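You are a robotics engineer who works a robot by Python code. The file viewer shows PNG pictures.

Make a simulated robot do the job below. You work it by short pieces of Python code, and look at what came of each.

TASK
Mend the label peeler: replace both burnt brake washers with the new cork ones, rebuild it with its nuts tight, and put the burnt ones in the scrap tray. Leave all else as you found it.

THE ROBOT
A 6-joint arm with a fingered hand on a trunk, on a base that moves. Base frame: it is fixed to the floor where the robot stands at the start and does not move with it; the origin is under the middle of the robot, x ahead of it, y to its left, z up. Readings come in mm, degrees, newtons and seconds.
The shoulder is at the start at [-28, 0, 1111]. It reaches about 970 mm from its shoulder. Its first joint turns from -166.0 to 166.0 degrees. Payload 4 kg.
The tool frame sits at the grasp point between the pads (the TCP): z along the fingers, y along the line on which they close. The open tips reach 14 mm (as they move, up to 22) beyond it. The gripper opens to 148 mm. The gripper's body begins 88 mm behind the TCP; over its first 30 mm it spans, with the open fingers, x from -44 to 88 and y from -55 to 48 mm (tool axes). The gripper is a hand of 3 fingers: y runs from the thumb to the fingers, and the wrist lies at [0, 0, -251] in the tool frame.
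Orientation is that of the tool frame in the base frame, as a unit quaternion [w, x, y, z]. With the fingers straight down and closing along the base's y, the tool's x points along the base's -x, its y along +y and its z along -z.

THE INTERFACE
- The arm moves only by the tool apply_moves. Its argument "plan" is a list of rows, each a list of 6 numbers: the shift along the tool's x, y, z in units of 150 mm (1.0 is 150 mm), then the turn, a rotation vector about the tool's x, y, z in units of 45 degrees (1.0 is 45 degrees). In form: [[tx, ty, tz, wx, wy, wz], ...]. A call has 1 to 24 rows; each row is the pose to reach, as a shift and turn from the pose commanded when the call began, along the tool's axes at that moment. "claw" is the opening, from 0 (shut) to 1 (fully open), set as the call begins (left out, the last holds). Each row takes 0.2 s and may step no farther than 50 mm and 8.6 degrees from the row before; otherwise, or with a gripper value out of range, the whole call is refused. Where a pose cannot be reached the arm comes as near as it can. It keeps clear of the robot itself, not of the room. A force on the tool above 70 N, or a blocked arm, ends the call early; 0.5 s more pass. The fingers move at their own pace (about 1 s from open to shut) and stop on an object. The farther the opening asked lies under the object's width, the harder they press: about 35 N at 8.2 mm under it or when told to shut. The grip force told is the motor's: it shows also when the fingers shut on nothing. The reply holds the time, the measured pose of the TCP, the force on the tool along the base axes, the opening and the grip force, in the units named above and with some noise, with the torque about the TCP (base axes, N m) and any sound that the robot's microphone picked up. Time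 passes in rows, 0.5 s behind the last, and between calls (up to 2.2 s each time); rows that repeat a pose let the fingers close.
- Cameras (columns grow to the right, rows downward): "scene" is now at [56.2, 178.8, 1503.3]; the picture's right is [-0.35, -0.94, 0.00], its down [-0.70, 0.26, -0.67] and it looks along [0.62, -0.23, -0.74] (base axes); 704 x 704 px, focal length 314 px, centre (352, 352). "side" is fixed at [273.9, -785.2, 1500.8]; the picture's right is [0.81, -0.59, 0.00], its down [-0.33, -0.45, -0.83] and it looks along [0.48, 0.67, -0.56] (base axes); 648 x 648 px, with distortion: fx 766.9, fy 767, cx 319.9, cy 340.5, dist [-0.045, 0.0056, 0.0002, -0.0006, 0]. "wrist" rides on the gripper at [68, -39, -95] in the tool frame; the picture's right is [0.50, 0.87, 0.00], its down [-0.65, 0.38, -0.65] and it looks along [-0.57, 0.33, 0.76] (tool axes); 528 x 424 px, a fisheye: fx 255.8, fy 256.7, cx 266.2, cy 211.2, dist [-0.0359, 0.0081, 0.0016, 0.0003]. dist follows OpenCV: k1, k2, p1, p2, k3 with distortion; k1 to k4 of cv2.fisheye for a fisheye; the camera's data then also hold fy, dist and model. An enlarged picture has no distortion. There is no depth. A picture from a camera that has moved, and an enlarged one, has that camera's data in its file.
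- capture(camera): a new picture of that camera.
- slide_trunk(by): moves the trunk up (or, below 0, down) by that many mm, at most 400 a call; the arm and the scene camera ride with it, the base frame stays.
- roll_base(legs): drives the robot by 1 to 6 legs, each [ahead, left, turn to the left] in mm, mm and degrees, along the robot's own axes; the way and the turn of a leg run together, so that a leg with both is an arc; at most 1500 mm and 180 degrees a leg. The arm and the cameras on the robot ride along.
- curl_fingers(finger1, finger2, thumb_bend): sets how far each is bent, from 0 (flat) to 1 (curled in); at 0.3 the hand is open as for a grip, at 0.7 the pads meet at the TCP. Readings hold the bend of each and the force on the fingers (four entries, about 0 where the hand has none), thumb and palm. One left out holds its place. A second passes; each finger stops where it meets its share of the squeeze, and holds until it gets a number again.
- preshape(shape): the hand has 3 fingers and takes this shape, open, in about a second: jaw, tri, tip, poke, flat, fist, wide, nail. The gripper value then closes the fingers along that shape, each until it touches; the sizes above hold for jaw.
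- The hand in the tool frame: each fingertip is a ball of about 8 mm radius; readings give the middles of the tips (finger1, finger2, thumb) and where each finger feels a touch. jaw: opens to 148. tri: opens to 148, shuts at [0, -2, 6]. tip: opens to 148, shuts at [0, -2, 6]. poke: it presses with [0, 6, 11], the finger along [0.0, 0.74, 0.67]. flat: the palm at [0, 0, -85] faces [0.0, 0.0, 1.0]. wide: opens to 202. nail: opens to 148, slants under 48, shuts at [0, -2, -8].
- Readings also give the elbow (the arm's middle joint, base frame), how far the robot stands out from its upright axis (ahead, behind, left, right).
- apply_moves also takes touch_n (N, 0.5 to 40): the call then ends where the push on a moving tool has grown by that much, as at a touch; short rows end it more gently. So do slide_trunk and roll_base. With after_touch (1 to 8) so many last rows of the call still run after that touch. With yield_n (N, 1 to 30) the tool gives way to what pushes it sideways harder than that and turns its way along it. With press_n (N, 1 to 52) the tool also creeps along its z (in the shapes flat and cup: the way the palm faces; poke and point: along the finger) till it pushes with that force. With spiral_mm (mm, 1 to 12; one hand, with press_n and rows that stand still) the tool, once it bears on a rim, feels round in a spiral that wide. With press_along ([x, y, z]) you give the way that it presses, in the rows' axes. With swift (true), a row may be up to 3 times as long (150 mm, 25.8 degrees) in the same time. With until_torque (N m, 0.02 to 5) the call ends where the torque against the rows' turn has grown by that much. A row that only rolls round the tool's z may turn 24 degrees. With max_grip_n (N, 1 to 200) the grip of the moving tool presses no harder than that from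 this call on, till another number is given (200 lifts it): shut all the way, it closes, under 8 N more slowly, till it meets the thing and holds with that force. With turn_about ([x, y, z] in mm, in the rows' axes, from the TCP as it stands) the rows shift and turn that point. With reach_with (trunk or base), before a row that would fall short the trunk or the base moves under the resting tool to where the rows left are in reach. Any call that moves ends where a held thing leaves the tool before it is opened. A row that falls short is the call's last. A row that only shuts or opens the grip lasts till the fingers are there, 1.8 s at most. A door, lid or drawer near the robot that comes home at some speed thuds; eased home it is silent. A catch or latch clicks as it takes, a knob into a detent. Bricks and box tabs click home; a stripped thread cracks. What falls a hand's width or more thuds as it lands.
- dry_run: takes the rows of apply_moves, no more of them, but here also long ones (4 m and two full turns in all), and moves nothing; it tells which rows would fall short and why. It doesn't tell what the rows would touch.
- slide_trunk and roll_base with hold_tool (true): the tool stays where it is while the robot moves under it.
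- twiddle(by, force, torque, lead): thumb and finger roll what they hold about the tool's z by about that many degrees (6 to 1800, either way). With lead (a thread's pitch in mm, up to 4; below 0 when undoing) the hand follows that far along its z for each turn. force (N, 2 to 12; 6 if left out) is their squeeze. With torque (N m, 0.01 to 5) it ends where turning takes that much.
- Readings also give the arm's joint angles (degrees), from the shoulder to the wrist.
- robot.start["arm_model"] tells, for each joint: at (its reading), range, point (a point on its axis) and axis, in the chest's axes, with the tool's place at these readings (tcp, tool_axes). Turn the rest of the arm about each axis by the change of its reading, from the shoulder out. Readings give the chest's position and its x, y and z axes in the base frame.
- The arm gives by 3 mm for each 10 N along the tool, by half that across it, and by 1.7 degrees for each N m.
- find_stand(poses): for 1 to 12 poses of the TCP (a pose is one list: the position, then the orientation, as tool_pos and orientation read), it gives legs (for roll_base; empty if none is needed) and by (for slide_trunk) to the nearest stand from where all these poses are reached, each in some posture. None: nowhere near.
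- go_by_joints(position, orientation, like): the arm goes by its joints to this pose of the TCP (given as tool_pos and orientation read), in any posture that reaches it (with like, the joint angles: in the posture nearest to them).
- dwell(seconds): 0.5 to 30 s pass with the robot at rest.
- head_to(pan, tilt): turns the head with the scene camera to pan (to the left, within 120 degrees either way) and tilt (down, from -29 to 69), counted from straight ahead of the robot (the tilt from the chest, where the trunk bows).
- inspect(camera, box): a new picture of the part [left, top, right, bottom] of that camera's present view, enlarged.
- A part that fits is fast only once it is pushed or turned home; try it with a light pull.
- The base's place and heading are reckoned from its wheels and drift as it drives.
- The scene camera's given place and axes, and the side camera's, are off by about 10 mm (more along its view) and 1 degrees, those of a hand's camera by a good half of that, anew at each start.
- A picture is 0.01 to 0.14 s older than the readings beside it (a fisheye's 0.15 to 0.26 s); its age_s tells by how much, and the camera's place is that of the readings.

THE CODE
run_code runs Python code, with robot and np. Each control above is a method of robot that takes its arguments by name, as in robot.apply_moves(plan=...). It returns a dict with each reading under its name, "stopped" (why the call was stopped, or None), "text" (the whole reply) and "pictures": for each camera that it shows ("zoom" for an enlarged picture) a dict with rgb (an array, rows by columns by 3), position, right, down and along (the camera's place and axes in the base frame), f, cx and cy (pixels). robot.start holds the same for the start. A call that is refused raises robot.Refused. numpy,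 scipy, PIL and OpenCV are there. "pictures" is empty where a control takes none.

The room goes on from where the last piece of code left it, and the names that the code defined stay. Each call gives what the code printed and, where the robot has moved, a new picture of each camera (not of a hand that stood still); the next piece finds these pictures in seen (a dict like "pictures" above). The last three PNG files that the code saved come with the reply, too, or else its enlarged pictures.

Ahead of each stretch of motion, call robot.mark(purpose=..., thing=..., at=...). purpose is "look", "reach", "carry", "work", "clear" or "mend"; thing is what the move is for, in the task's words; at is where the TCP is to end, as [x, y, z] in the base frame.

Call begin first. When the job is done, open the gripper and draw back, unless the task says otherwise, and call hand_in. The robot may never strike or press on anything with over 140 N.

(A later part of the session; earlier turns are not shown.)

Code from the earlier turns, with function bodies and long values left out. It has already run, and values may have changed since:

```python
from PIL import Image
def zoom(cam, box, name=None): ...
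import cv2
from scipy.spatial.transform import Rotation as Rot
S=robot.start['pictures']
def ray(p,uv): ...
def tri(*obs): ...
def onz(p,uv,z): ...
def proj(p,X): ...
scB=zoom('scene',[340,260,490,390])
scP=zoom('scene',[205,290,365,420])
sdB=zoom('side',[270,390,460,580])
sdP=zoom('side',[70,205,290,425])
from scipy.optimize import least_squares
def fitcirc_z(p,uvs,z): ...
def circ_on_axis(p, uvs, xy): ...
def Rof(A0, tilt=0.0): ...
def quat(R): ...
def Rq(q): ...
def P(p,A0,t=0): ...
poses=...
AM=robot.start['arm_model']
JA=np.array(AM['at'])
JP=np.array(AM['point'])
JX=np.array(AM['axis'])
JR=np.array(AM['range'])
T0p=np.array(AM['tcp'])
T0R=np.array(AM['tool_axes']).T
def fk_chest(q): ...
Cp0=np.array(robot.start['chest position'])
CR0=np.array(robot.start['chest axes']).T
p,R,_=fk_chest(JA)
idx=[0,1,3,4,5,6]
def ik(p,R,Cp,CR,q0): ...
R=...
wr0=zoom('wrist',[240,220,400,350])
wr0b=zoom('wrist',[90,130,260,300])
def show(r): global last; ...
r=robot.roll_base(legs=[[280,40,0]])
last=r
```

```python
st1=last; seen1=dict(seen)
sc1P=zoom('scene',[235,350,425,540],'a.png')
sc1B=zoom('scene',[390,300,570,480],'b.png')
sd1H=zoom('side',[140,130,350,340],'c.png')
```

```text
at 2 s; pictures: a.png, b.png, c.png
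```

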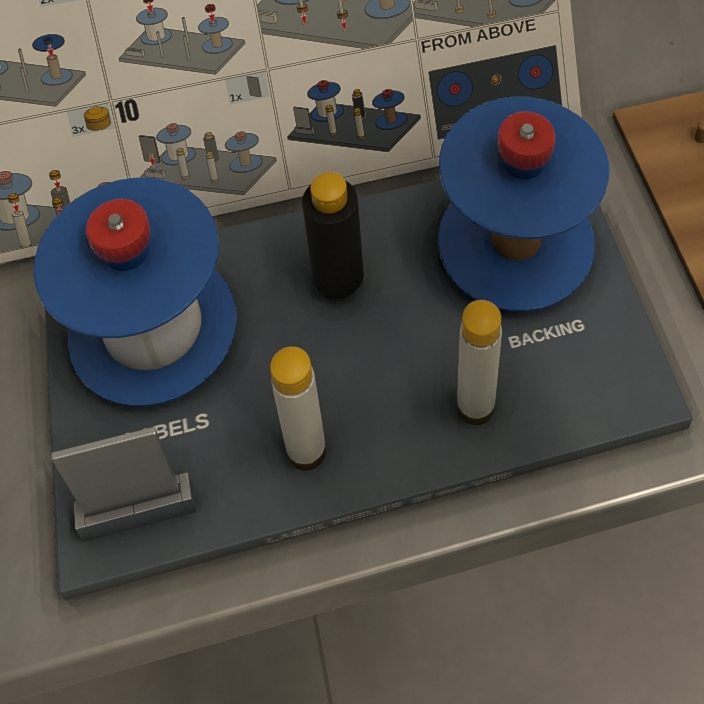

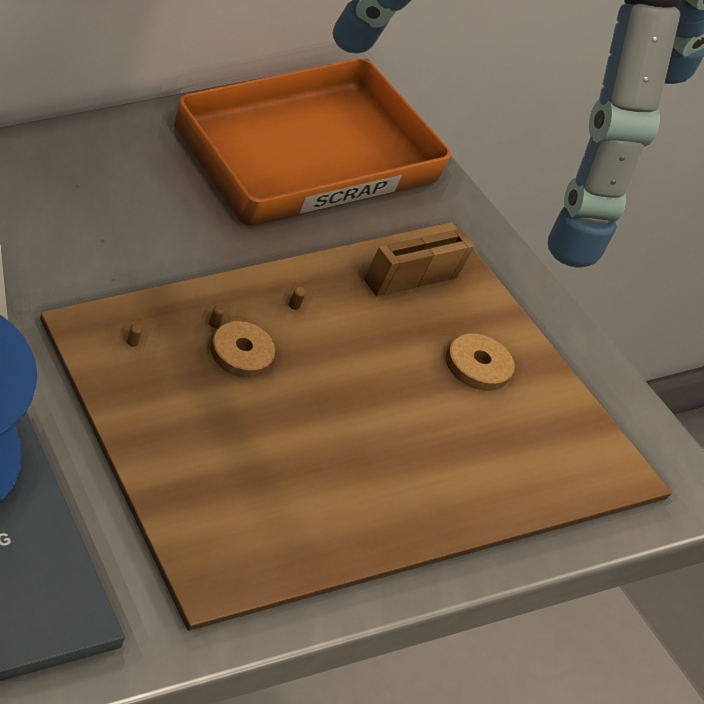

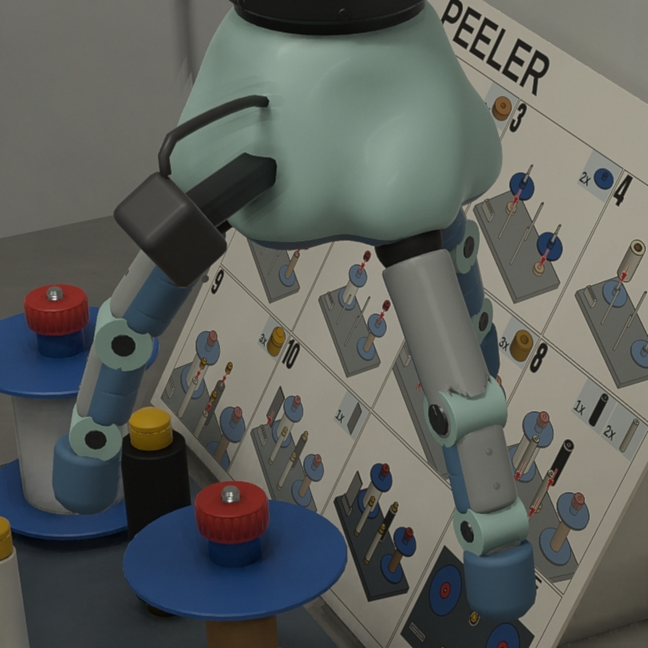

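```python
wr1P=zoom('wrist',[300,105,450,265],'a.png')
wr1B=zoom('wrist',[120,20,300,200],'b.png')
wr1F=zoom('wrist',[215,260,310,400],'c.png')
```

```text
at 2 s; pictures: a.png, b.png, c.png
```

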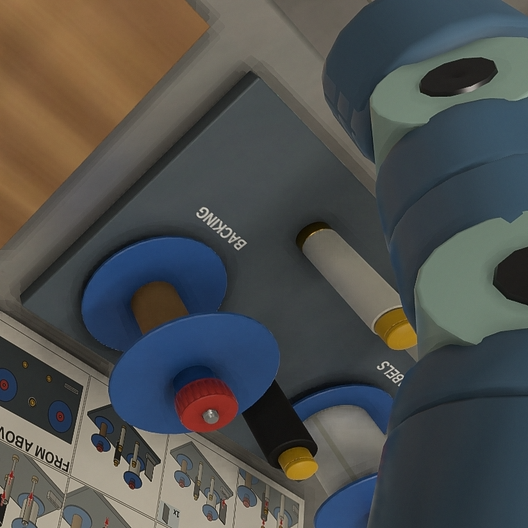

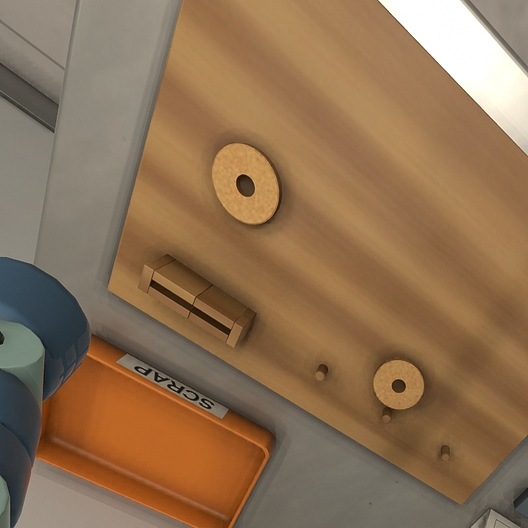

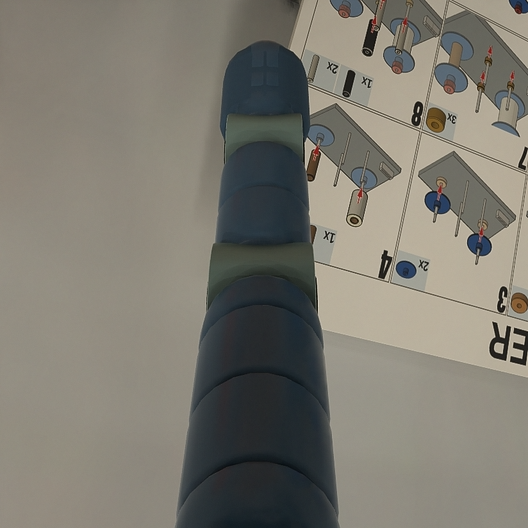

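```python
OBS=[] # (point, cam, stand, pic, uv, sigma px)
def add(cam,stand,p,d,s=1.5):
    for k,uv in d.items(): OBS.append((k,cam,stand,p,uv,s))
add('scene',0,scP,{'nutL':(109,215),'nutR':(505,150),'capK':(318,203),'capW1':(262,332),'capW2':(444,298),'baseFR':(666,432),'baseFL':(56,558),'plateTL':(41,402),'plateTR':(135,385),'boardBL':(637,191)})
add('scene',0,scB,{'w1':(239,344),'w2':(473,355),'peg1':(132,329),'peg2':(217,316),'peg3':(300,298),'boardBL':(46,322),'boardFL':(145,572),'boardFR':(635,471)})
add('side',1,sdP,{'nutL':(258,57),'nutR':(426,248),'capK':(349,177),'capW1':(130,189),'capW2':(194,280),'baseFR':(223,632),'baseFL':(17,271),'baseBR':(620,503),'plateTL':(49,124),'plateTR':(75,158)})
add('side',1,sdB,{'w1':(141,201),'w2':(223,521),'peg1':(119,66),'peg2':(196,155),'peg3':(279,251),'boardBL':(149,1),'boardBR':(621,531)})
add('side',1,S['side'],{'boardFL':(157,441),'boardFR':(266,631)},1.5)
add('scene',1,sc1P,{'nutL':(115,220),'nutR':(528,130),'capK':(328,186),'capW1':(290,363),'capW2':(482,316),'baseFR':(690,421),'baseFL':(60,594),'plateTL':(54,453),'plateTR':(154,430),'boardBL':(614,110)})
add('scene',1,sc1B,{'w1':(244,344),'w2':(482,357),'peg1':(136,328),'peg2':(218,310),'peg3':(299,291),'boardBL':(42,312),'boardFL':(191,626),'boardFR':(671,493),'boardBR':(453,223),'baseFR':(123,639)})
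add('wrist',0,wr0,{'nutL':(344,385),'nutR':(154,316),'capK':(248,331),'capW1':(372,301),'capW2':(288,264),'baseFR':(190,66),'baseFL':(456,216),'plateTL':(461,321),'plateTR':(428,305),'boardFL':(146,38)})
add('wrist',0,wr0b,{'w1':(393,327),'w2':(252,218),'peg1':(442,374),'peg3':(324,325),'boardBL':(465,399),'boardBR':(140,267),'boardFR':(229,55)})
add('wrist',1,wr1P,{'nutR':(212,417),'capK':(302,468),'baseFR':(254,73),'baseBR':(21,303),'boardFL':(208,28)})
add('wrist',1,wr1B,{'w1':(399,386),'w2':(245,185),'peg1':(445,456),'peg2':(386,419),'peg3':(319,376),'boardBL':(463,503),'boardBR':(108,289)})
def tipw(r,i): return np.array(r['tool_pos'])+Rq(r['orientation'])@np.array(r['fingertips'][i])
KNOWN={'f1':tipw(st1,0),'f2':tipw(st1,1),'th':tipw(st1,2)}
for nm,p in [('sd',sd1H),('sc',sc1B),('wr',seen1['wrist']),('wrF',wr1F)]: print(nm,proj(p,np.array(list(KNOWN.values()))).round(0).tolist())
add('side',1,sd1H,{'f1':(87,485),'th':(501,587)},6)
add('scene',1,sc1B,{'f1':(579,241),'f2':(355,33)},5)
add('wrist',1,wr1F,{'f2':(265,80)},8)
add('wrist',1,seen1['wrist'],{'f1':(428,112),'th':(97,115)},3)
PLANES=[['nutL','nutR'],['capK','capW1','capW2'],['baseFR','baseFL','baseBR'],['w1','w2'],['peg1','peg2','peg3'],['boardBL','boardFL','boardFR','boardBR'],['plateTL','plateTR']]
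def corr(p,e,odo=None):
    R=np.c_[p['right'],p['down'],p['along']]
    pos=np.array(p['position'])+R@e[:3]; R=R@Rot.from_rotvec(np.radians(e[3:6])).as_matrix()
    if odo is not None:
        Z=Rot.from_euler('z',odo[2],degrees=True).as_matrix(); pos=Z@pos+[odo[0],odo[1],0]; R=Z@R
    q={k:v for k,v in p.items()}; q.update(position=pos,right=R[:,0],down=R[:,1],along=R[:,2]); return q
CI={'scene':0,'side':1,'wrist':2}
PTS={}
def bundle(verbose=True):
    global ERR,PTS
    names=sorted({o[0] for o in OBS}-set(KNOWN))
    X0=[]
    for n in names:
        X0.append(PTS[n] if n in PTS else tri(*[(o[3],o[4]) for o in OBS if o[0]==n])[0])
    def res(x):
        E=x[:18].reshape(3,6); odo=x[18:21]; X=dict(zip(names,x[21:].reshape(-1,3))); X.update(KNOWN)
        out=[]; cache={}
        for k,cam,stand,p,uv,s in OBS:
            if id(p) not in cache: cache[id(p)]=corr(p,E[CI[cam]],odo if stand==0 else None)
            out+=list((proj(cache[id(p)],X[k])[0]-uv)/s)
        for i,(a,b) in enumerate([(8,.7),(10,.8),(4,.5)]): out+=list(E[i,:3]/a)+list(E[i,3:]/b)
        out+=list(odo/[5,5,.4])
        for pl in PLANES:
            for n in pl[1:]:
                if n in X and pl[0] in X: out.append((X[n][2]-X[pl[0]][2])/0.3)
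        return np.array(out)
    s=least_squares(res,np.r_[np.zeros(21),np.ravel(X0)],loss='soft_l1')
    ERR=s.x[:18].reshape(3,6); PTS=dict(zip(names,s.x[21:].reshape(-1,3)))
    if verbose:
        print('ERR',ERR.round(2),'odo',s.x[18:21].round(2),'rms',np.sqrt(np.mean(s.fun**2)))
        for n in names: print(n,PTS[n].round(1))
        for o,e in zip(OBS,s.fun[:2*len(OBS)].reshape(-1,2)):
            if np.linalg.norm(e)>2: print('big',o[0],o[1],o[2],e.round(1))
bundle()
def C(p,cam): return corr(p,ERR[CI[cam]])
```

```text
sd [[109.0, 487.0], [480.0, 363.0], [516.0, 587.0]]
sc [[609.0, 233.0], [387.0, 19.0], [706.0, 52.0]]
wr [[420.0, 128.0], [268.0, 289.0], [113.0, 129.0]]
wrF [[788.0, -410.0], [282.0, 85.0], [-230.0, -407.0]]
ERR [[ 4.71  4.81 -2.23  1.15  0.59  0.39]
 [ 4.25 -1.29  3.23 -0.11  0.13 -0.45]
 [ 2.4   4.68 10.    0.2   0.21  0.29]] odo [ 7.08  0.39 -0.16] rms 0.6141400826262747
baseBR [743.2 -52.2 849.2]
baseFL [585.7 323.2 849.2]
baseFR [546.4 -29.9 849.2]
boardBL [768.4 -97.  842.1]
boardBR [ 732.8 -412.3  842.1]
boardFL [542.2 -70.8 842.2]
boardFR [ 507.  -385.7  842.1]
capK [703.5 130.7 958.1]
capW1 [609.4 181.6 958.1]
capW2 [598.6  83.  958.1]
nutL [711.4 244.9 977.1]
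nutR [686.4  18.4 977.1]
peg1 [ 723.6 -140.7  857.7]
peg2 [ 717.4 -199.7  857.6]
peg3 [ 711.1 -258.7  857.8]
plateTL [612.5 299.5 945.9]
plateTR [607.  252.1 945.9]
w1 [ 690.2 -203.1  851.9]
w2 [ 624.9 -341.3  851.9]
big plateTL side 1 [ 0.8 -2.7]
big baseFR wrist 1 [2.5 0.7]
big boardFL wrist 1 [-0.5 -2.2]
at 2 s; pictures: none, as the robot has not moved
```

```python
def pose(r=None):
    r=r or last
    return np.array(r['tool_pos'],float),Rq(r['orientation'])
YAW=[180.]
def cur_at():
    p,R=pose()
    A=np.degrees(np.arctan2(R[1,0],R[0,0]))
    # unwrap by joint 7 and joint 1
    q=last['joint angles']; guess=88-q[0]-q[6]
    A=A+360*round((guess-A)/360)
    t=np.degrees(np.arctan2(R[2,1],-R[2,2]))
    return p,A,t
def path(wps,v=45,w=8.0,blend=30,ease=1.0,endslow=True):
    # wps: list of (xyz, yaw, tilt); returns list of (p,R)
    p0,A,t=cur_at(); _,R0=pose()
    W=[np.r_[p0,A,t]]
    for wp in wps:
        pp=wp[0]; a=wp[1] if len(wp)>1 and wp[1] is not None else W[-1][3]; tt=wp[2] if len(wp)>2 and wp[2] is not None else W[-1][4]
        W.append(np.r_[pp,a,tt])
    W=np.array(W,float)
    def dist(a,b): return max(np.linalg.norm(a[:3]-b[:3])/v,np.hypot(a[3]-b[3],a[4]-b[4])/w,1e-6)
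    D=[W[0]]
    for i in range(1,len(W)-1):
        la=max(np.linalg.norm(W[i,:3]-W[i-1,:3]),1e-6); lb=max(np.linalg.norm(W[i+1,:3]-W[i,:3]),1e-6)
        bl=blend[i-1] if isinstance(blend,(list,tuple)) else blend
        a=W[i]+(W[i-1]-W[i])*min(.5,bl/la); b=W[i]+(W[i+1]-W[i])*min(.5,bl/lb)
        for s in np.linspace(0,1,12): D.append((1-s)**2*a+2*s*(1-s)*W[i]+s*s*b)
    D.append(W[-1]); D=np.array(D)
    L=np.r_[0,np.cumsum([dist(a,b) for a,b in zip(D[:-1],D[1:])])]; T=L[-1]
    # trapezoid in rows
    n=1
    while True:
        k=np.arange(n)+.5
        sp=np.minimum(1,np.minimum(k/ease/1.25,(n-k)/ease/1.75 if endslow else 1e9)) if ease>0 else np.ones(n)
        if sp.sum()>=T: break
        n+=1
    s=np.cumsum(sp)/sp.sum()*T
    Q=np.stack([np.interp(s,L,D[:,j]) for j in range(5)],1)
    res=Rot.from_matrix(Rof(A,t).T@R0).as_rotvec()
    return [(q[:3],Rof(q[3],q[4])@Rot.from_rotvec(res*(1-min(1,(i+1)/min(n,3)))).as_matrix()) for i,q in enumerate(Q)]
def rows_of(ps,base=None):
    p0,R0=base or pose()
    return [[float(x) for x in np.r_[R0.T@(p-p0)/150,np.degrees(Rot.from_matrix(R0.T@R).as_rotvec())/45]] for p,R in ps]
def run(ps,gap=None,**kw):
    if gap is not None: kw['claw']=float(np.clip(gap/147.8,0,1))
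    i=0
    while i<len(ps):
        m=len(ps)-i; k=m if m<=24 else int(np.ceil(m/np.ceil(m/24)))
        r=robot.apply_moves(plan=rows_of(ps[i:i+k]),**kw); globals()['last']=r; i+=k
        if r['stopped']: break
    show(r); return r
def move(wps,gap=None,v=45,w=8.0,blend=30,ease=1.0,**kw):
    return run(path(wps,v,w,blend,ease),gap,**kw)
def mark(pu,th,at): robot.mark(purpose=pu,thing=th,at=[float(round(x,1)) for x in at])
print(cur_at())
tgt=[686.4,18.4,1015]
mark('reach','right nut',[686,18,976])
last=robot.preshape(shape='tip')
r=move([([675,-10,1060],174,0),(tgt,174,0)],gap=56,blend=60)
```

```text
(array([ 606.4, -223.1, 1133.3]), np.float64(179.77081695834292), np.float64(0.0002291824305038155))
t 5.3 stop None pos [685.5, 20.2, 1014.0] F [0.3, 0.0, 0.4] T [0.02, -0.01, 0.01] gap 50.7 ff [0.0, 0.1, 0.1, 0.0, 0.1, 0.0] bend [0.63, 0.63, 0.55] 
 tips [[20.7, 11.9, 2.0], [-20.0, 11.9, 1.7], [0.4, -32.0, 4.0]] q [2.2, 7.8, 0.0, 114.4, 0.2, 49.6, -86.4]
at 5 s; pictures: scene, wrist, side
```

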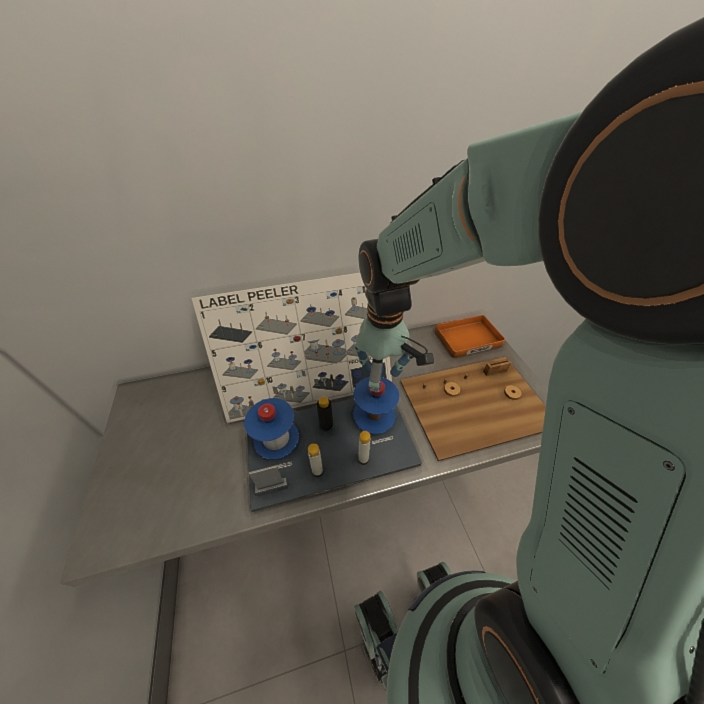

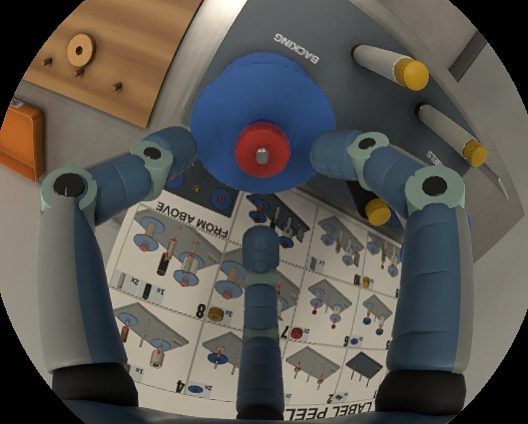

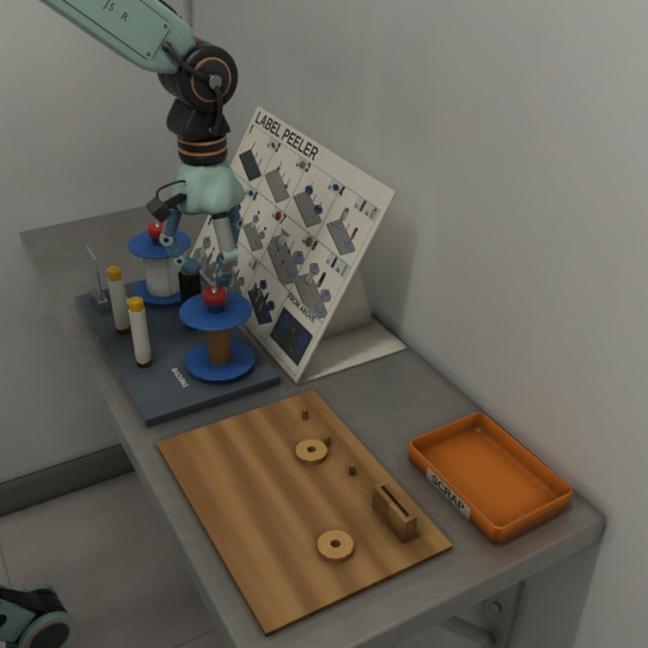

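```python
st2=last; seen2=dict(seen)
r=robot.capture(camera='wrist'); print(r['text'])
wr2=zoom('wrist',[140,40,390,290],'a.png')
sd2=zoom('side',[135,170,285,320],'b.png')
wr2b=zoom('wrist',[0,0,200,200],'c.png')
```

```text
taken
at 5 s; pictures: a.png, b.png, c.png
```

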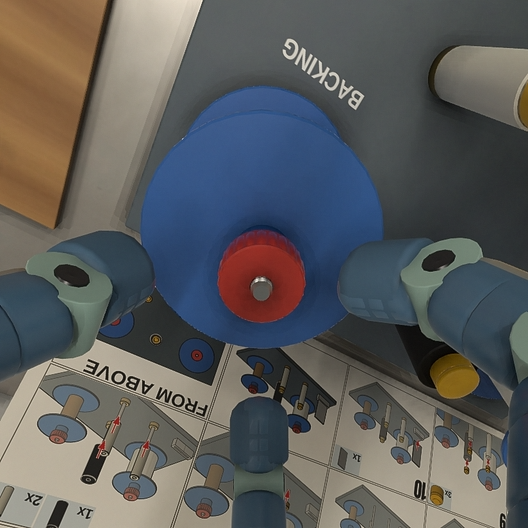

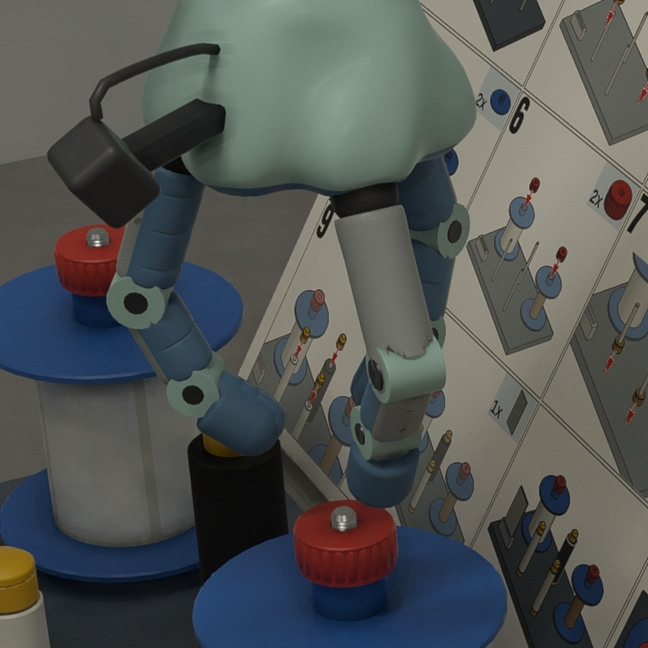

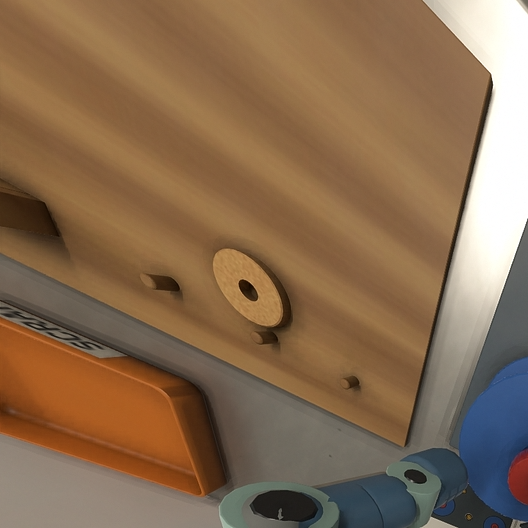

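```python
add('wrist',1,wr2,{'nutR':(261,290),'capK':(457,380),'boardBL':(54,228)})
add('wrist',1,wr2b,{'w1':(248,290),'peg1':(346,383),'peg2':(259,337),'peg3':(146,281),'boardBL':(405,446),'boardFL':(491,73)})
add('wrist',1,seen2['wrist'],{'capW2':(418,76),'capW1':(479,154)},1.5)
KNOWN.update({'f1b':tipw(st2,0),'f2b':tipw(st2,1),'thb':tipw(st2,2)})
add('side',1,sd2,{'f1b':(257,427),'thb':(380,481)},6)
add('wrist',1,wr2,{'f1b':(372,283),'f2b':(260,425),'thb':(122,268)},6)
bundle()
for nm,p,c in [('sd',sd2,'side'),('wr',wr2,'wrist')]: print(nm,proj(C(p,c),np.array([KNOWN[k] for k in ['f1b','f2b','thb']])).round(0).tolist())
print(fitcirc_z(C(wr2,'wrist'),[(218,283),(262,245),(305,282),(262,322),(231,311),(293,311)],PTS['nutR'][2]-5))
print(fitcirc_z(C(wr2,'wrist'),[(141,228),(262,110),(383,232),(262,347),(175,145),(348,146)],PTS['nutR'][2]-35))
```

```text
ERR [[ 3.610e+00  3.820e+00 -9.430e+00  1.020e+00  2.600e-01  2.600e-01]
 [ 8.590e+00 -8.200e-01 -3.100e-01 -0.000e+00 -1.700e-01 -5.300e-01]
 [ 1.750e+00  4.760e+00  1.048e+01 -1.000e-02  5.900e-01  1.600e-01]] odo [ 4.78 -2.09 -0.12] rms 0.9339638550271527
baseBR [744.2 -48.2 847.9]
baseFL [583.9 330.6 847.9]
baseFR [545.7 -26.5 847.9]
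boardBL [770.1 -92.5 840.1]
boardBR [ 735.4 -410.7  840. ]
boardFL [541.5 -68.1 840.2]
boardFR [ 507.7 -385.3  840.1]
capK [703.7 136.  957.6]
capW1 [608.4 187.1 957.7]
capW2 [598.1  87.7 957.7]
nutL [711.3 251.8 976.9]
nutR [687.2  22.5 976.8]
peg1 [ 725.1 -137.   855.9]
peg2 [ 719.  -196.5  855.8]
peg3 [ 712.7 -256.5  856.1]
plateTL [611.  306.4 945.8]
plateTR [605.6 258.4 945.7]
w1 [ 691.7 -200.3  849.9]
w2 [ 626.5 -339.9  849.9]
big plateTL side 1 [ 0.6 -2.8]
big baseFR wrist 1 [3.6 0.6]
big boardFL wrist 1 [ 0.2 -3. ]
big f1b wrist 1 [-6.4  3.5]
big f2b wrist 1 [-0.2 -4.2]
big thb wrist 1 [4.7 2.9]
sd [[258.0, 419.0], [380.0, 388.0], [376.0, 470.0]]
wr [[334.0, 304.0], [259.0, 400.0], [150.0, 286.0]]
(array([688.86664142,  23.17145801]), np.float64(15.862787341390593), np.float64(0.17715576820197954))
(array([688.44785547,  23.2140093 ]), np.float64(50.50868101042145), np.float64(0.07211360207531199))
at 5 s; pictures: none, as the robot has not moved
```

```python
def overlay(p,cam,balls=(),circles=(),name='a.png',scale=1,raw=False):
    im=np.ascontiguousarray(p['rgb']).copy(); q=p if raw else C(p,cam)
    im=cv2.resize(im,None,fx=scale,fy=scale,interpolation=cv2.INTER_CUBIC)
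    th=np.linspace(0,2*np.pi,48)
    def draw(X,col): cv2.polylines(im,[np.round(((proj(q,X)+.5)*scale-.5)*16).astype(np.int32)],False,col,1,cv2.LINE_AA,4)
    for c,r in balls:
        d=np.array(c)-q['position']; d/=np.linalg.norm(d); a=np.cross(d,[1,0,0]); a/=np.linalg.norm(a); b=np.cross(d,a)
        draw(np.array(c)+r*(np.outer(np.cos(th),a)+np.outer(np.sin(th),b)),(255,255,0))
    for c,r in circles:
        draw(np.array(c)+r*np.c_[np.cos(th),np.sin(th),0*th],(0,255,0))
    Image.fromarray(im).save(name)
B2=[(KNOWN[k],8) for k in ['f1b','f2b','thb']]; B1=[(KNOWN[k],8) for k in ['f1','f2','th']]
overlay(seen2['wrist'],'wrist',B2,name='a.png',scale=2)
overlay(seen1['wrist'],'wrist',B1,name='b.png',scale=2)
overlay(sd2,'side',B2,name='c.png')
print({k:v for k,v in wr2.items() if k!='rgb'})
```

```text
{'position': array([ 615.3,  -10.8, 1109. ]), 'right': array([-4.049e-01,  9.143e-01, -8.000e-04]), 'down': array([0.694 , 0.3079, 0.6509]), 'along': array([ 0.5954,  0.263 , -0.7592]), 'f': 397.0, 'cx': 267.0, 'cy': 374.6, 'age_s': 0.2}
at 5 s; pictures: a.png, b.png, c.png
```

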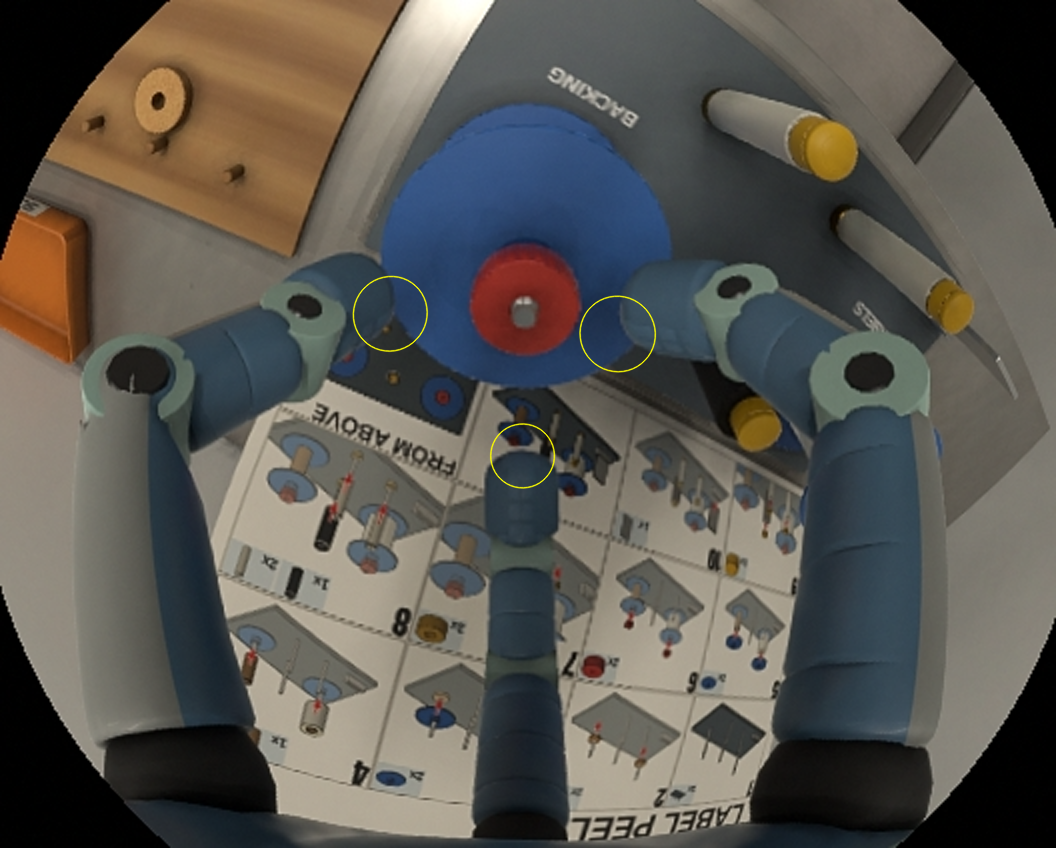

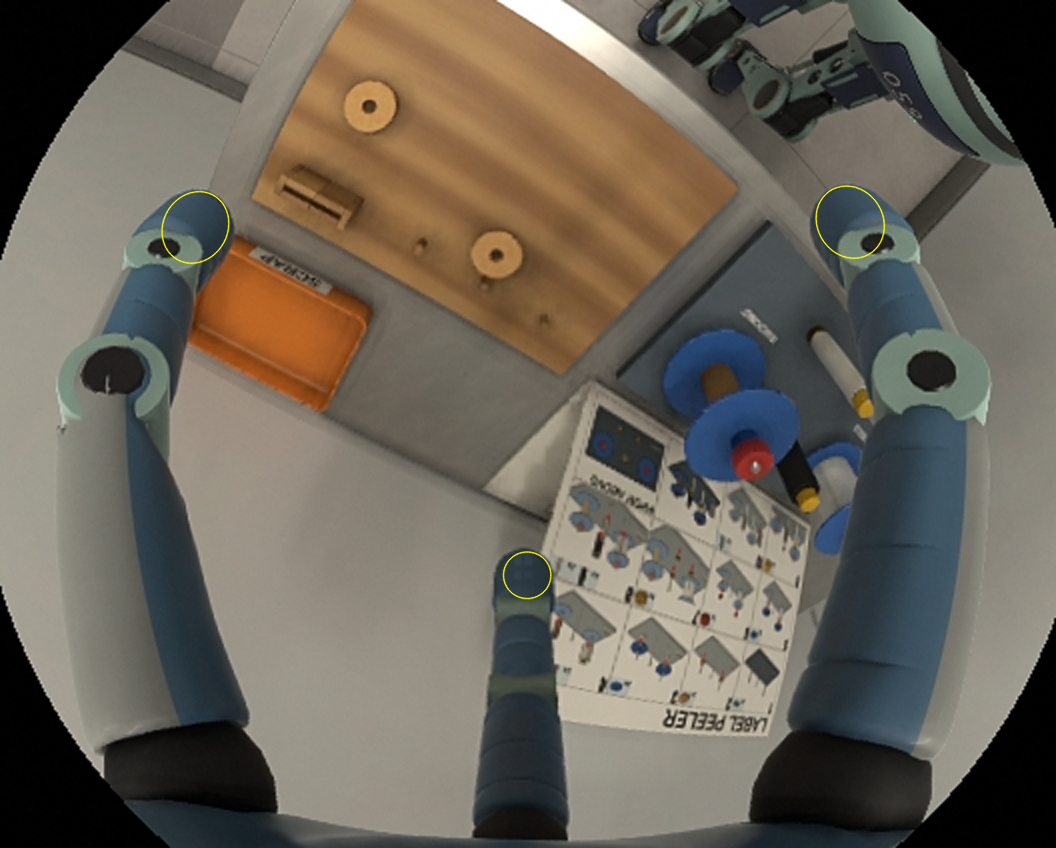

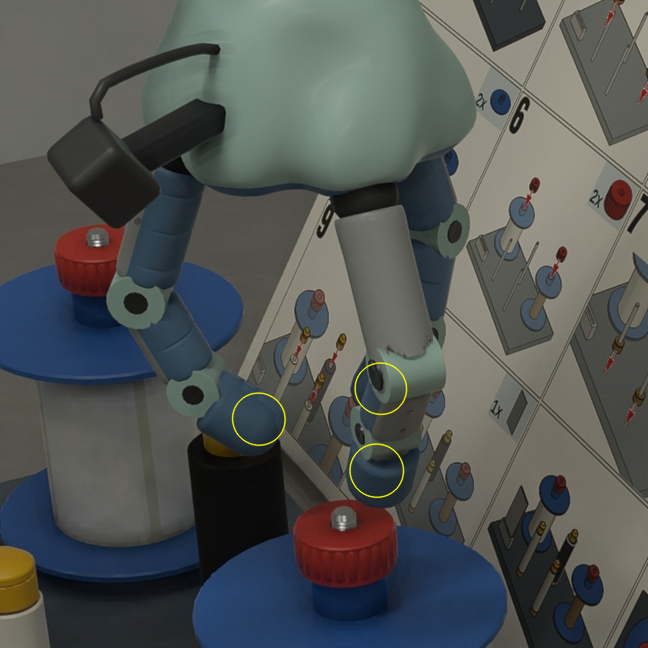

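```python
r=robot.dwell(seconds=0.5); show(r)
st3=last
w=robot.capture(camera='wrist')['pictures']['wrist']
overlay(w,'wrist',[(tipw(st3,i),8) for i in range(3)],name='a.png',scale=2)
```

```text
t 5.8 stop None pos [685.6, 20.1, 1014.1] F [0.1, -0.6, 0.3] T [-0.01, 0.0, -0.04] gap 56.0 ff [0.1, 0.1, 0.0, 0.0, 0.0, 0.0] bend [0.55, 0.55, 0.55] 
 tips [[30.1, 17.8, 6.5], [-30.0, 17.9, 5.3], [0.2, -35.7, 5.6]] q [2.2, 7.8, 0.0, 114.5, 0.3, 49.5, -86.6]
at 6 s; pictures: scene, wrist, side, a.png
```

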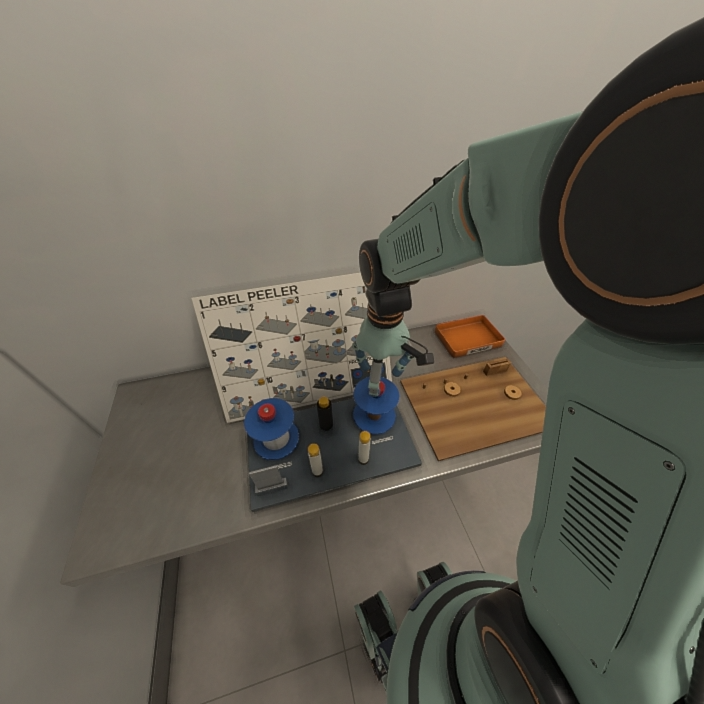

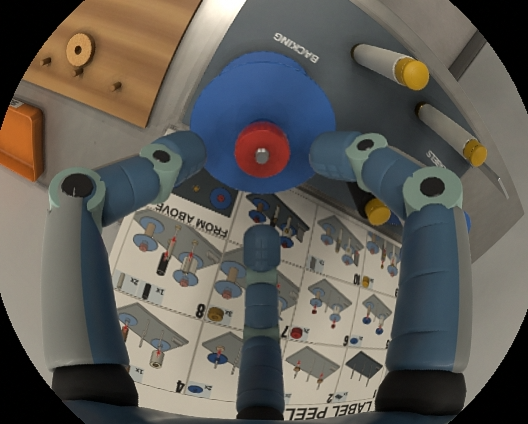

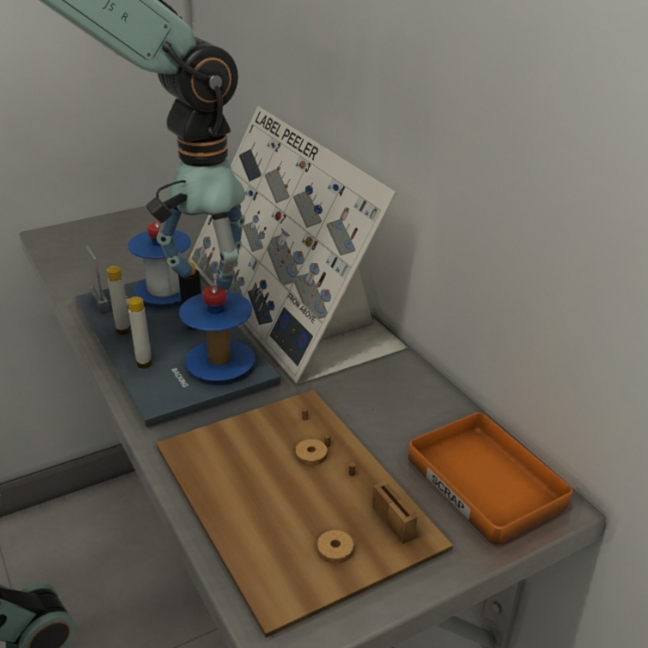

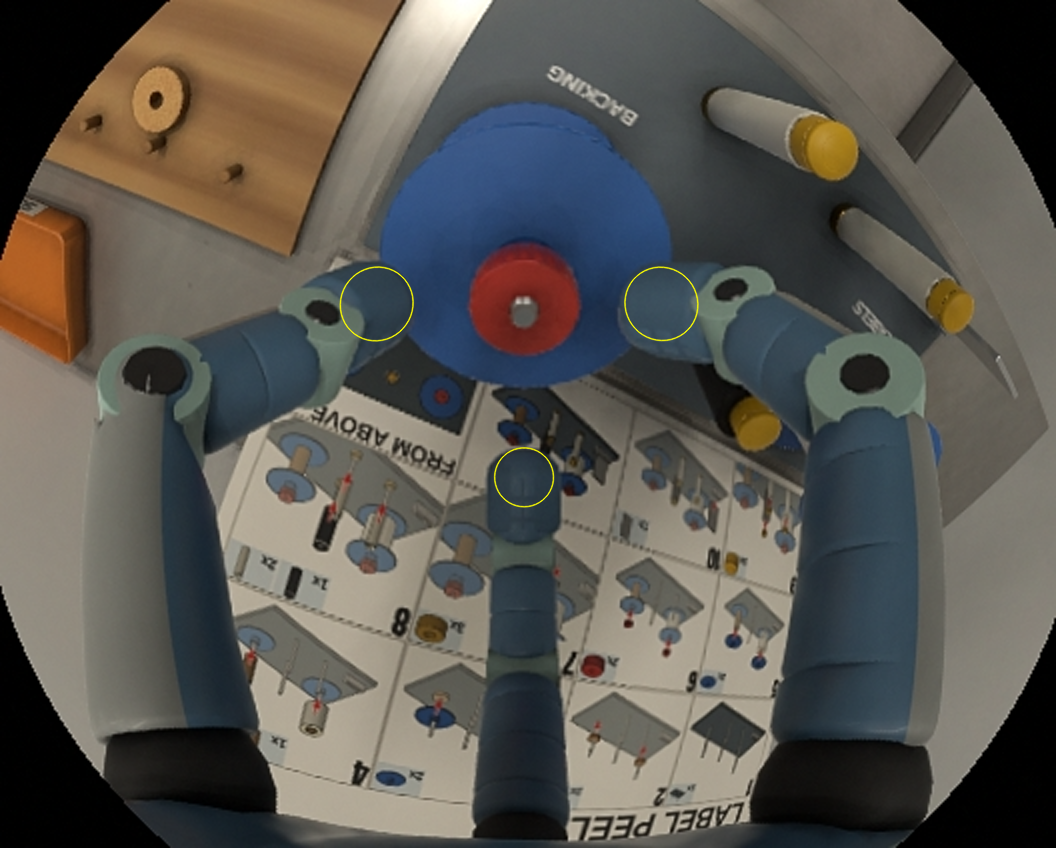

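```python
OBS[:]=[o for o in OBS if not (o[1]=='wrist' and o[0] in('f1b','f2b','thb'))]
KNOWN.update({'f1c':tipw(st3,0),'f2c':tipw(st3,1),'thc':tipw(st3,2)})
add('wrist',1,w,{'f1c':(330,153),'f2c':(261.5,243),'thc':(186,153)},2)
bundle()
print(fitcirc_z(C(wr2,'wrist'),[(218,283),(262,245),(305,282),(262,322),(231,311),(293,311)],PTS['nutR'][2]-5))
print(fitcirc_z(C(wr2,'wrist'),[(141,228),(262,110),(383,232),(262,347),(175,145),(348,146)],PTS['nutR'][2]-35))
z=zoom('side',[195,275,235,315],'a.png'); print(z['f'])
z=zoom('wrist',[225,115,300,190],'b.png'); print(z['f'])
```

```text
ERR [[ 3.9   4.24 -9.63  1.    0.25  0.24]
 [ 8.89 -1.09 -0.65 -0.05 -0.2  -0.51]
 [ 1.98  3.98 10.35 -0.02  0.59  0.14]] odo [ 4.77 -2.13 -0.12] rms 0.6961756016230191
baseBR [743.5 -48.4 847.6]
baseFL [583.2 330.5 847.6]
baseFR [545.1 -26.6 847.6]
boardBL [769.5 -92.5 839.7]
boardBR [ 735.  -410.8  839.6]
boardFL [540.9 -68.2 839.8]
boardFR [ 507.2 -385.5  839.7]
capK [703.1 135.9 957.3]
capW1 [607.8 187.1 957.4]
capW2 [597.5  87.6 957.4]
nutL [710.7 251.7 976.5]
nutR [686.6  22.4 976.4]
peg1 [ 724.6 -137.1  855.5]
peg2 [ 718.4 -196.6  855.4]
peg3 [ 712.2 -256.6  855.7]
plateTL [610.3 306.3 945.4]
plateTR [604.9 258.3 945.4]
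w1 [ 691.1 -200.4  849.6]
w2 [ 626.  -340.   849.6]
big plateTL side 1 [ 0.6 -2.8]
big baseFR wrist 1 [3.7 0.7]
big boardFL wrist 1 [ 0.2 -2.9]
big thb side 1 [-0.4 -2. ]
(array([688.18298023,  23.1171994 ]), np.float64(15.86103557283379), np.float64(0.17603086580338664))
(array([687.78242027,  23.16049946]), np.float64(50.50463891182596), np.float64(0.07128031656088007))
11428.2
1665.6
at 6 s; pictures: a.png, b.png
```

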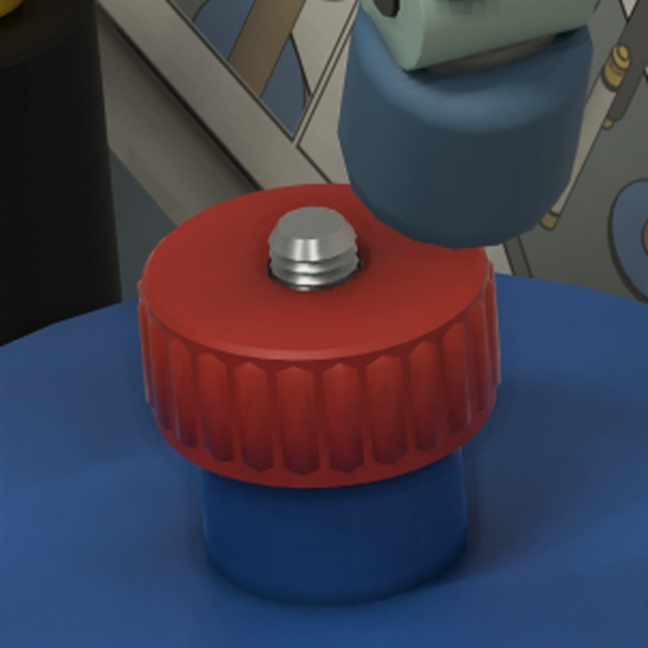

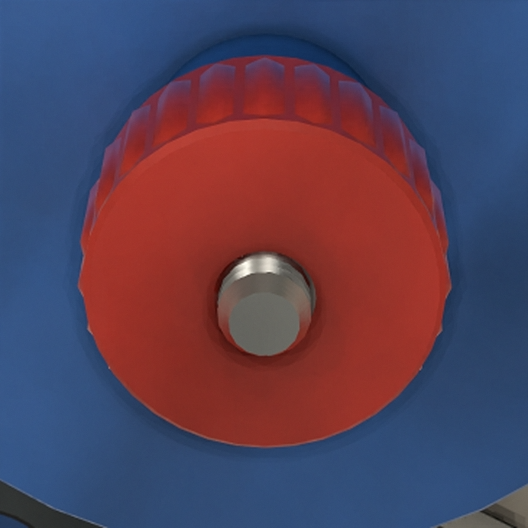

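```python
def hold(n=1,gap=None,**kw):
    if gap is not None: kw['claw']=float(np.clip(gap/147.8,0,1))
    r=robot.apply_moves(plan=[[0]*6]*n,**kw); show(r); return r
def tipcirc(r=None):
    r=r or last
    T=np.array([tipw(r,i) for i in range(3)])
    A=np.c_[2*T[:,:2],np.ones(3)]; s=np.linalg.solve(A,(T[:,:2]**2).sum(1))
    return np.r_[s[:2],T[:,2].mean()].round(2), round(2*(np.sqrt(s[2]+s[0]**2+s[1]**2)-8),1)
mark('reach','right nut',[687.3,22.8,971])
move([([687.3,22.8,971],174,0)],v=25)
hold(1,gap=0,max_grip_n=10)
print(last['text']); print(tipcirc())
```

```text
t 7.0 stop None pos [688.4, 22.2, 969.9] F [0.3, -0.1, 0.0] T [0.02, -0.01, 0.0] gap 57.1 ff [0.1, 0.1, 0.1, 0.1, 0.1, 0.0] bend [0.55, 0.55, 0.55] 
 tips [[31.1, 18.1, 5.9], [-31.4, 17.9, 5.5], [0.2, -35.7, 5.6]] q [1.8, 12.3, 0.0, 116.6, 0.2, 42.9, -86.2]
t 8.7 stop None pos [689.0, 23.4, 971.5] F [1.4, 0.2, 1.0] T [-0.04, 0.11, 0.02] gap 28.2 ff [0.3, 0.1, 0.0, 0.0, 0.3, 0.1] bend [0.64, 0.65, 0.62] 
 tips [[17.6, 10.2, 5.3], [-15.8, 9.8, 5.6], [-0.7, -21.7, 5.3]] q [1.8, 12.2, 0.0, 116.6, 0.3, 43.0, -86.2]
clock: 8.7
tool_pos: [689.0, 23.4, 971.5]
orientation: [-0.001, 0.053, 0.999, -0.001]
contact_force: [1.4, 0.2, 1.0]
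mean force: [-0.01, -0.23, 0.07]
torque: [-0.04, 0.11, 0.02]
finger_gap: 28.2
finger_force: 4.2
shape: tip
bend: [0.64, 0.65, 0.62]
finger forces: [0.3, 0.1, 0.0, 0.0, 0.3, 0.1]
fingertips: [[17.6, 10.2, 5.3], [-15.8, 9.8, 5.6], [-0.7, -21.7, 5.3]]
touch: [[14.2, 7.2, 4.9], -, -]
joint angles: [1.8, 12.2, 0.0, 116.6, 0.3, 43.0, -86.2]
elbow: [427.9, 31.3, 1448.9]
joints allow a turn about the tool's z of: [260.0, -80.0]
trunk travel left (down, up): [-262.0, 55.0]
robot x, y, heading: [288.0, 35.7, -0.4]
stands out: [461.0, 286.0, 355.0, 260.0]
chest position: [230.3, 37.7, 1116.4]
chest axes: [[0.9895, -0.0041, -0.1445], [0.0041, 1.0, 0.0001], [0.1445, -0.0007, 0.9895]]
head pan, tilt: [-20.6, 48.1]
(array([687.8 ,  22.01, 966.1 ]), np.float64(24.6))
at 9 s; pictures: scene, wrist, side
```

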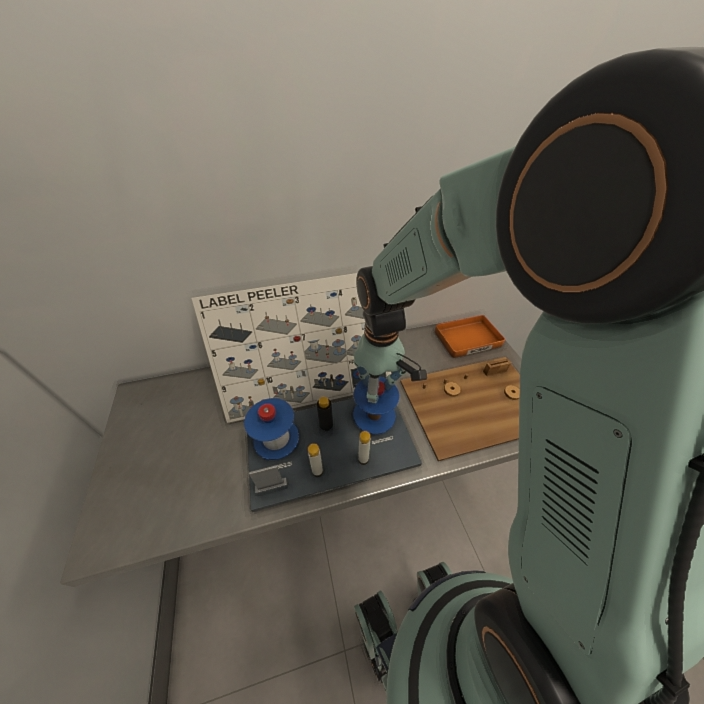

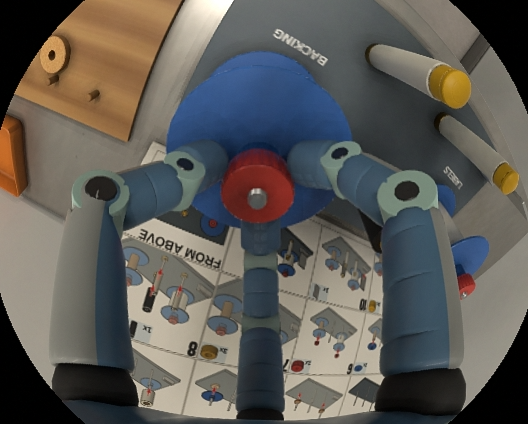

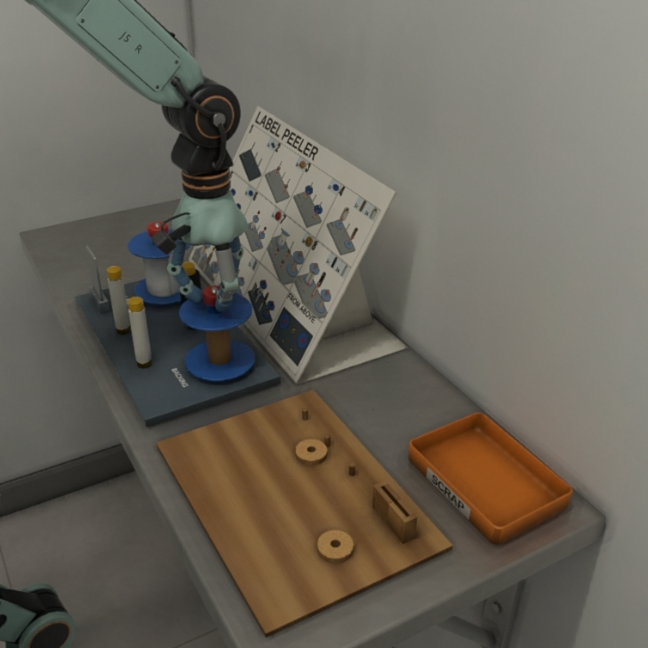

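```python
st4=last
sd4=zoom('side',[165,245,265,345],'a.png')
wr4=zoom('wrist',[160,100,360,290],'b.png')
overlay(sd4,'side',[(tipw(st4,i),8) for i in range(3)],[((687.5,22.5,971.7),16),((687.5,22.5,957.7),16)],name='c.png')
```

```text
at 9 s; pictures: a.png, b.png, c.png
```

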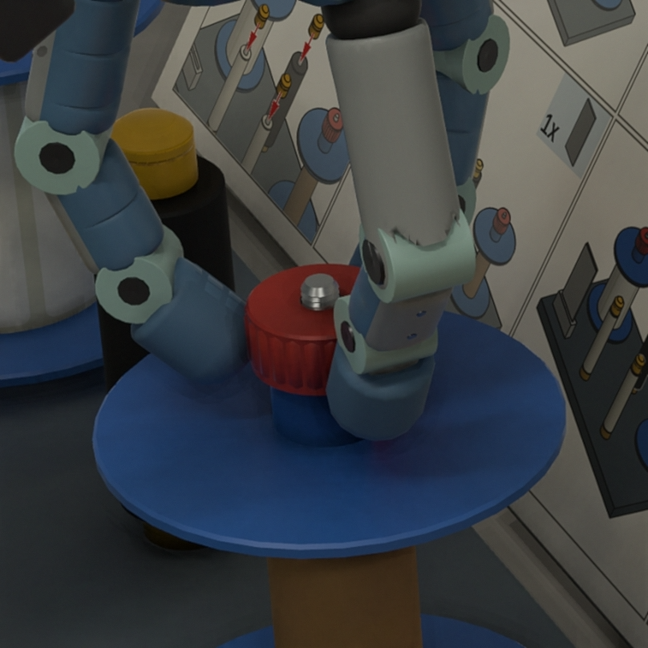

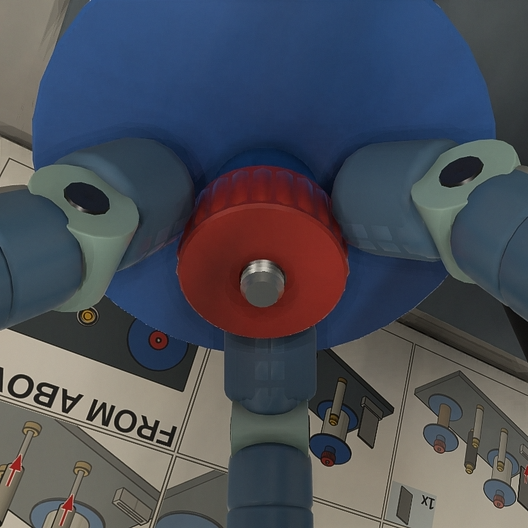

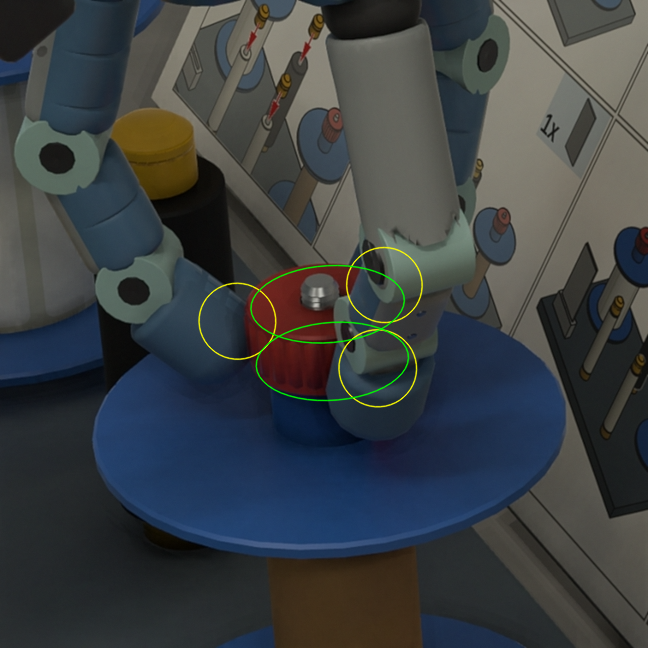

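```python
r=robot.dwell(seconds=0.5); last=r; print(r['text']); print(tipcirc())
```

```text
clock: 9.2
tool_pos: [689.0, 23.8, 971.2]
orientation: [-0.003, 0.052, 0.999, -0.002]
contact_force: [2.2, 2.3, 1.2]
mean force: [2.16, 1.05, 1.14]
torque: [-0.04, 0.32, 0.05]
finger_gap: 25.8
finger_force: 9.7
shape: tip
bend: [0.65, 0.66, 0.63]
finger forces: [4.7, 2.4, 0.0, 0.0, 4.6, 0.0]
fingertips: [[14.9, 9.5, 3.9], [-14.0, 9.2, 3.9], [0.7, -19.5, 5.2]]
touch: [[13.2, 7.6, 4.6], [-10.5, 6.7, 3.7], [1.1, -17.0, 5.0]]
joint angles: [1.8, 12.3, 0.0, 116.4, 0.2, 43.3, -86.1]
elbow: [429.0, 34.2, 1447.7]
trunk travel left (down, up): [-262.0, 55.0]
robot x, y, heading: [288.0, 35.7, -0.4]
stands out: [460.0, 286.0, 356.0, 260.0]
chest position: [230.5, 37.9, 1116.3]
chest axes: [[0.9895, -0.0041, -0.1447], [0.0041, 1.0, -0.0001], [0.1447, -0.0005, 0.9895]]
head pan, tilt: [-20.6, 48.1]
(array([688.26,  22.39, 966.87]), np.float64(20.1))
at 9 s; pictures: scene, wrist, side
```

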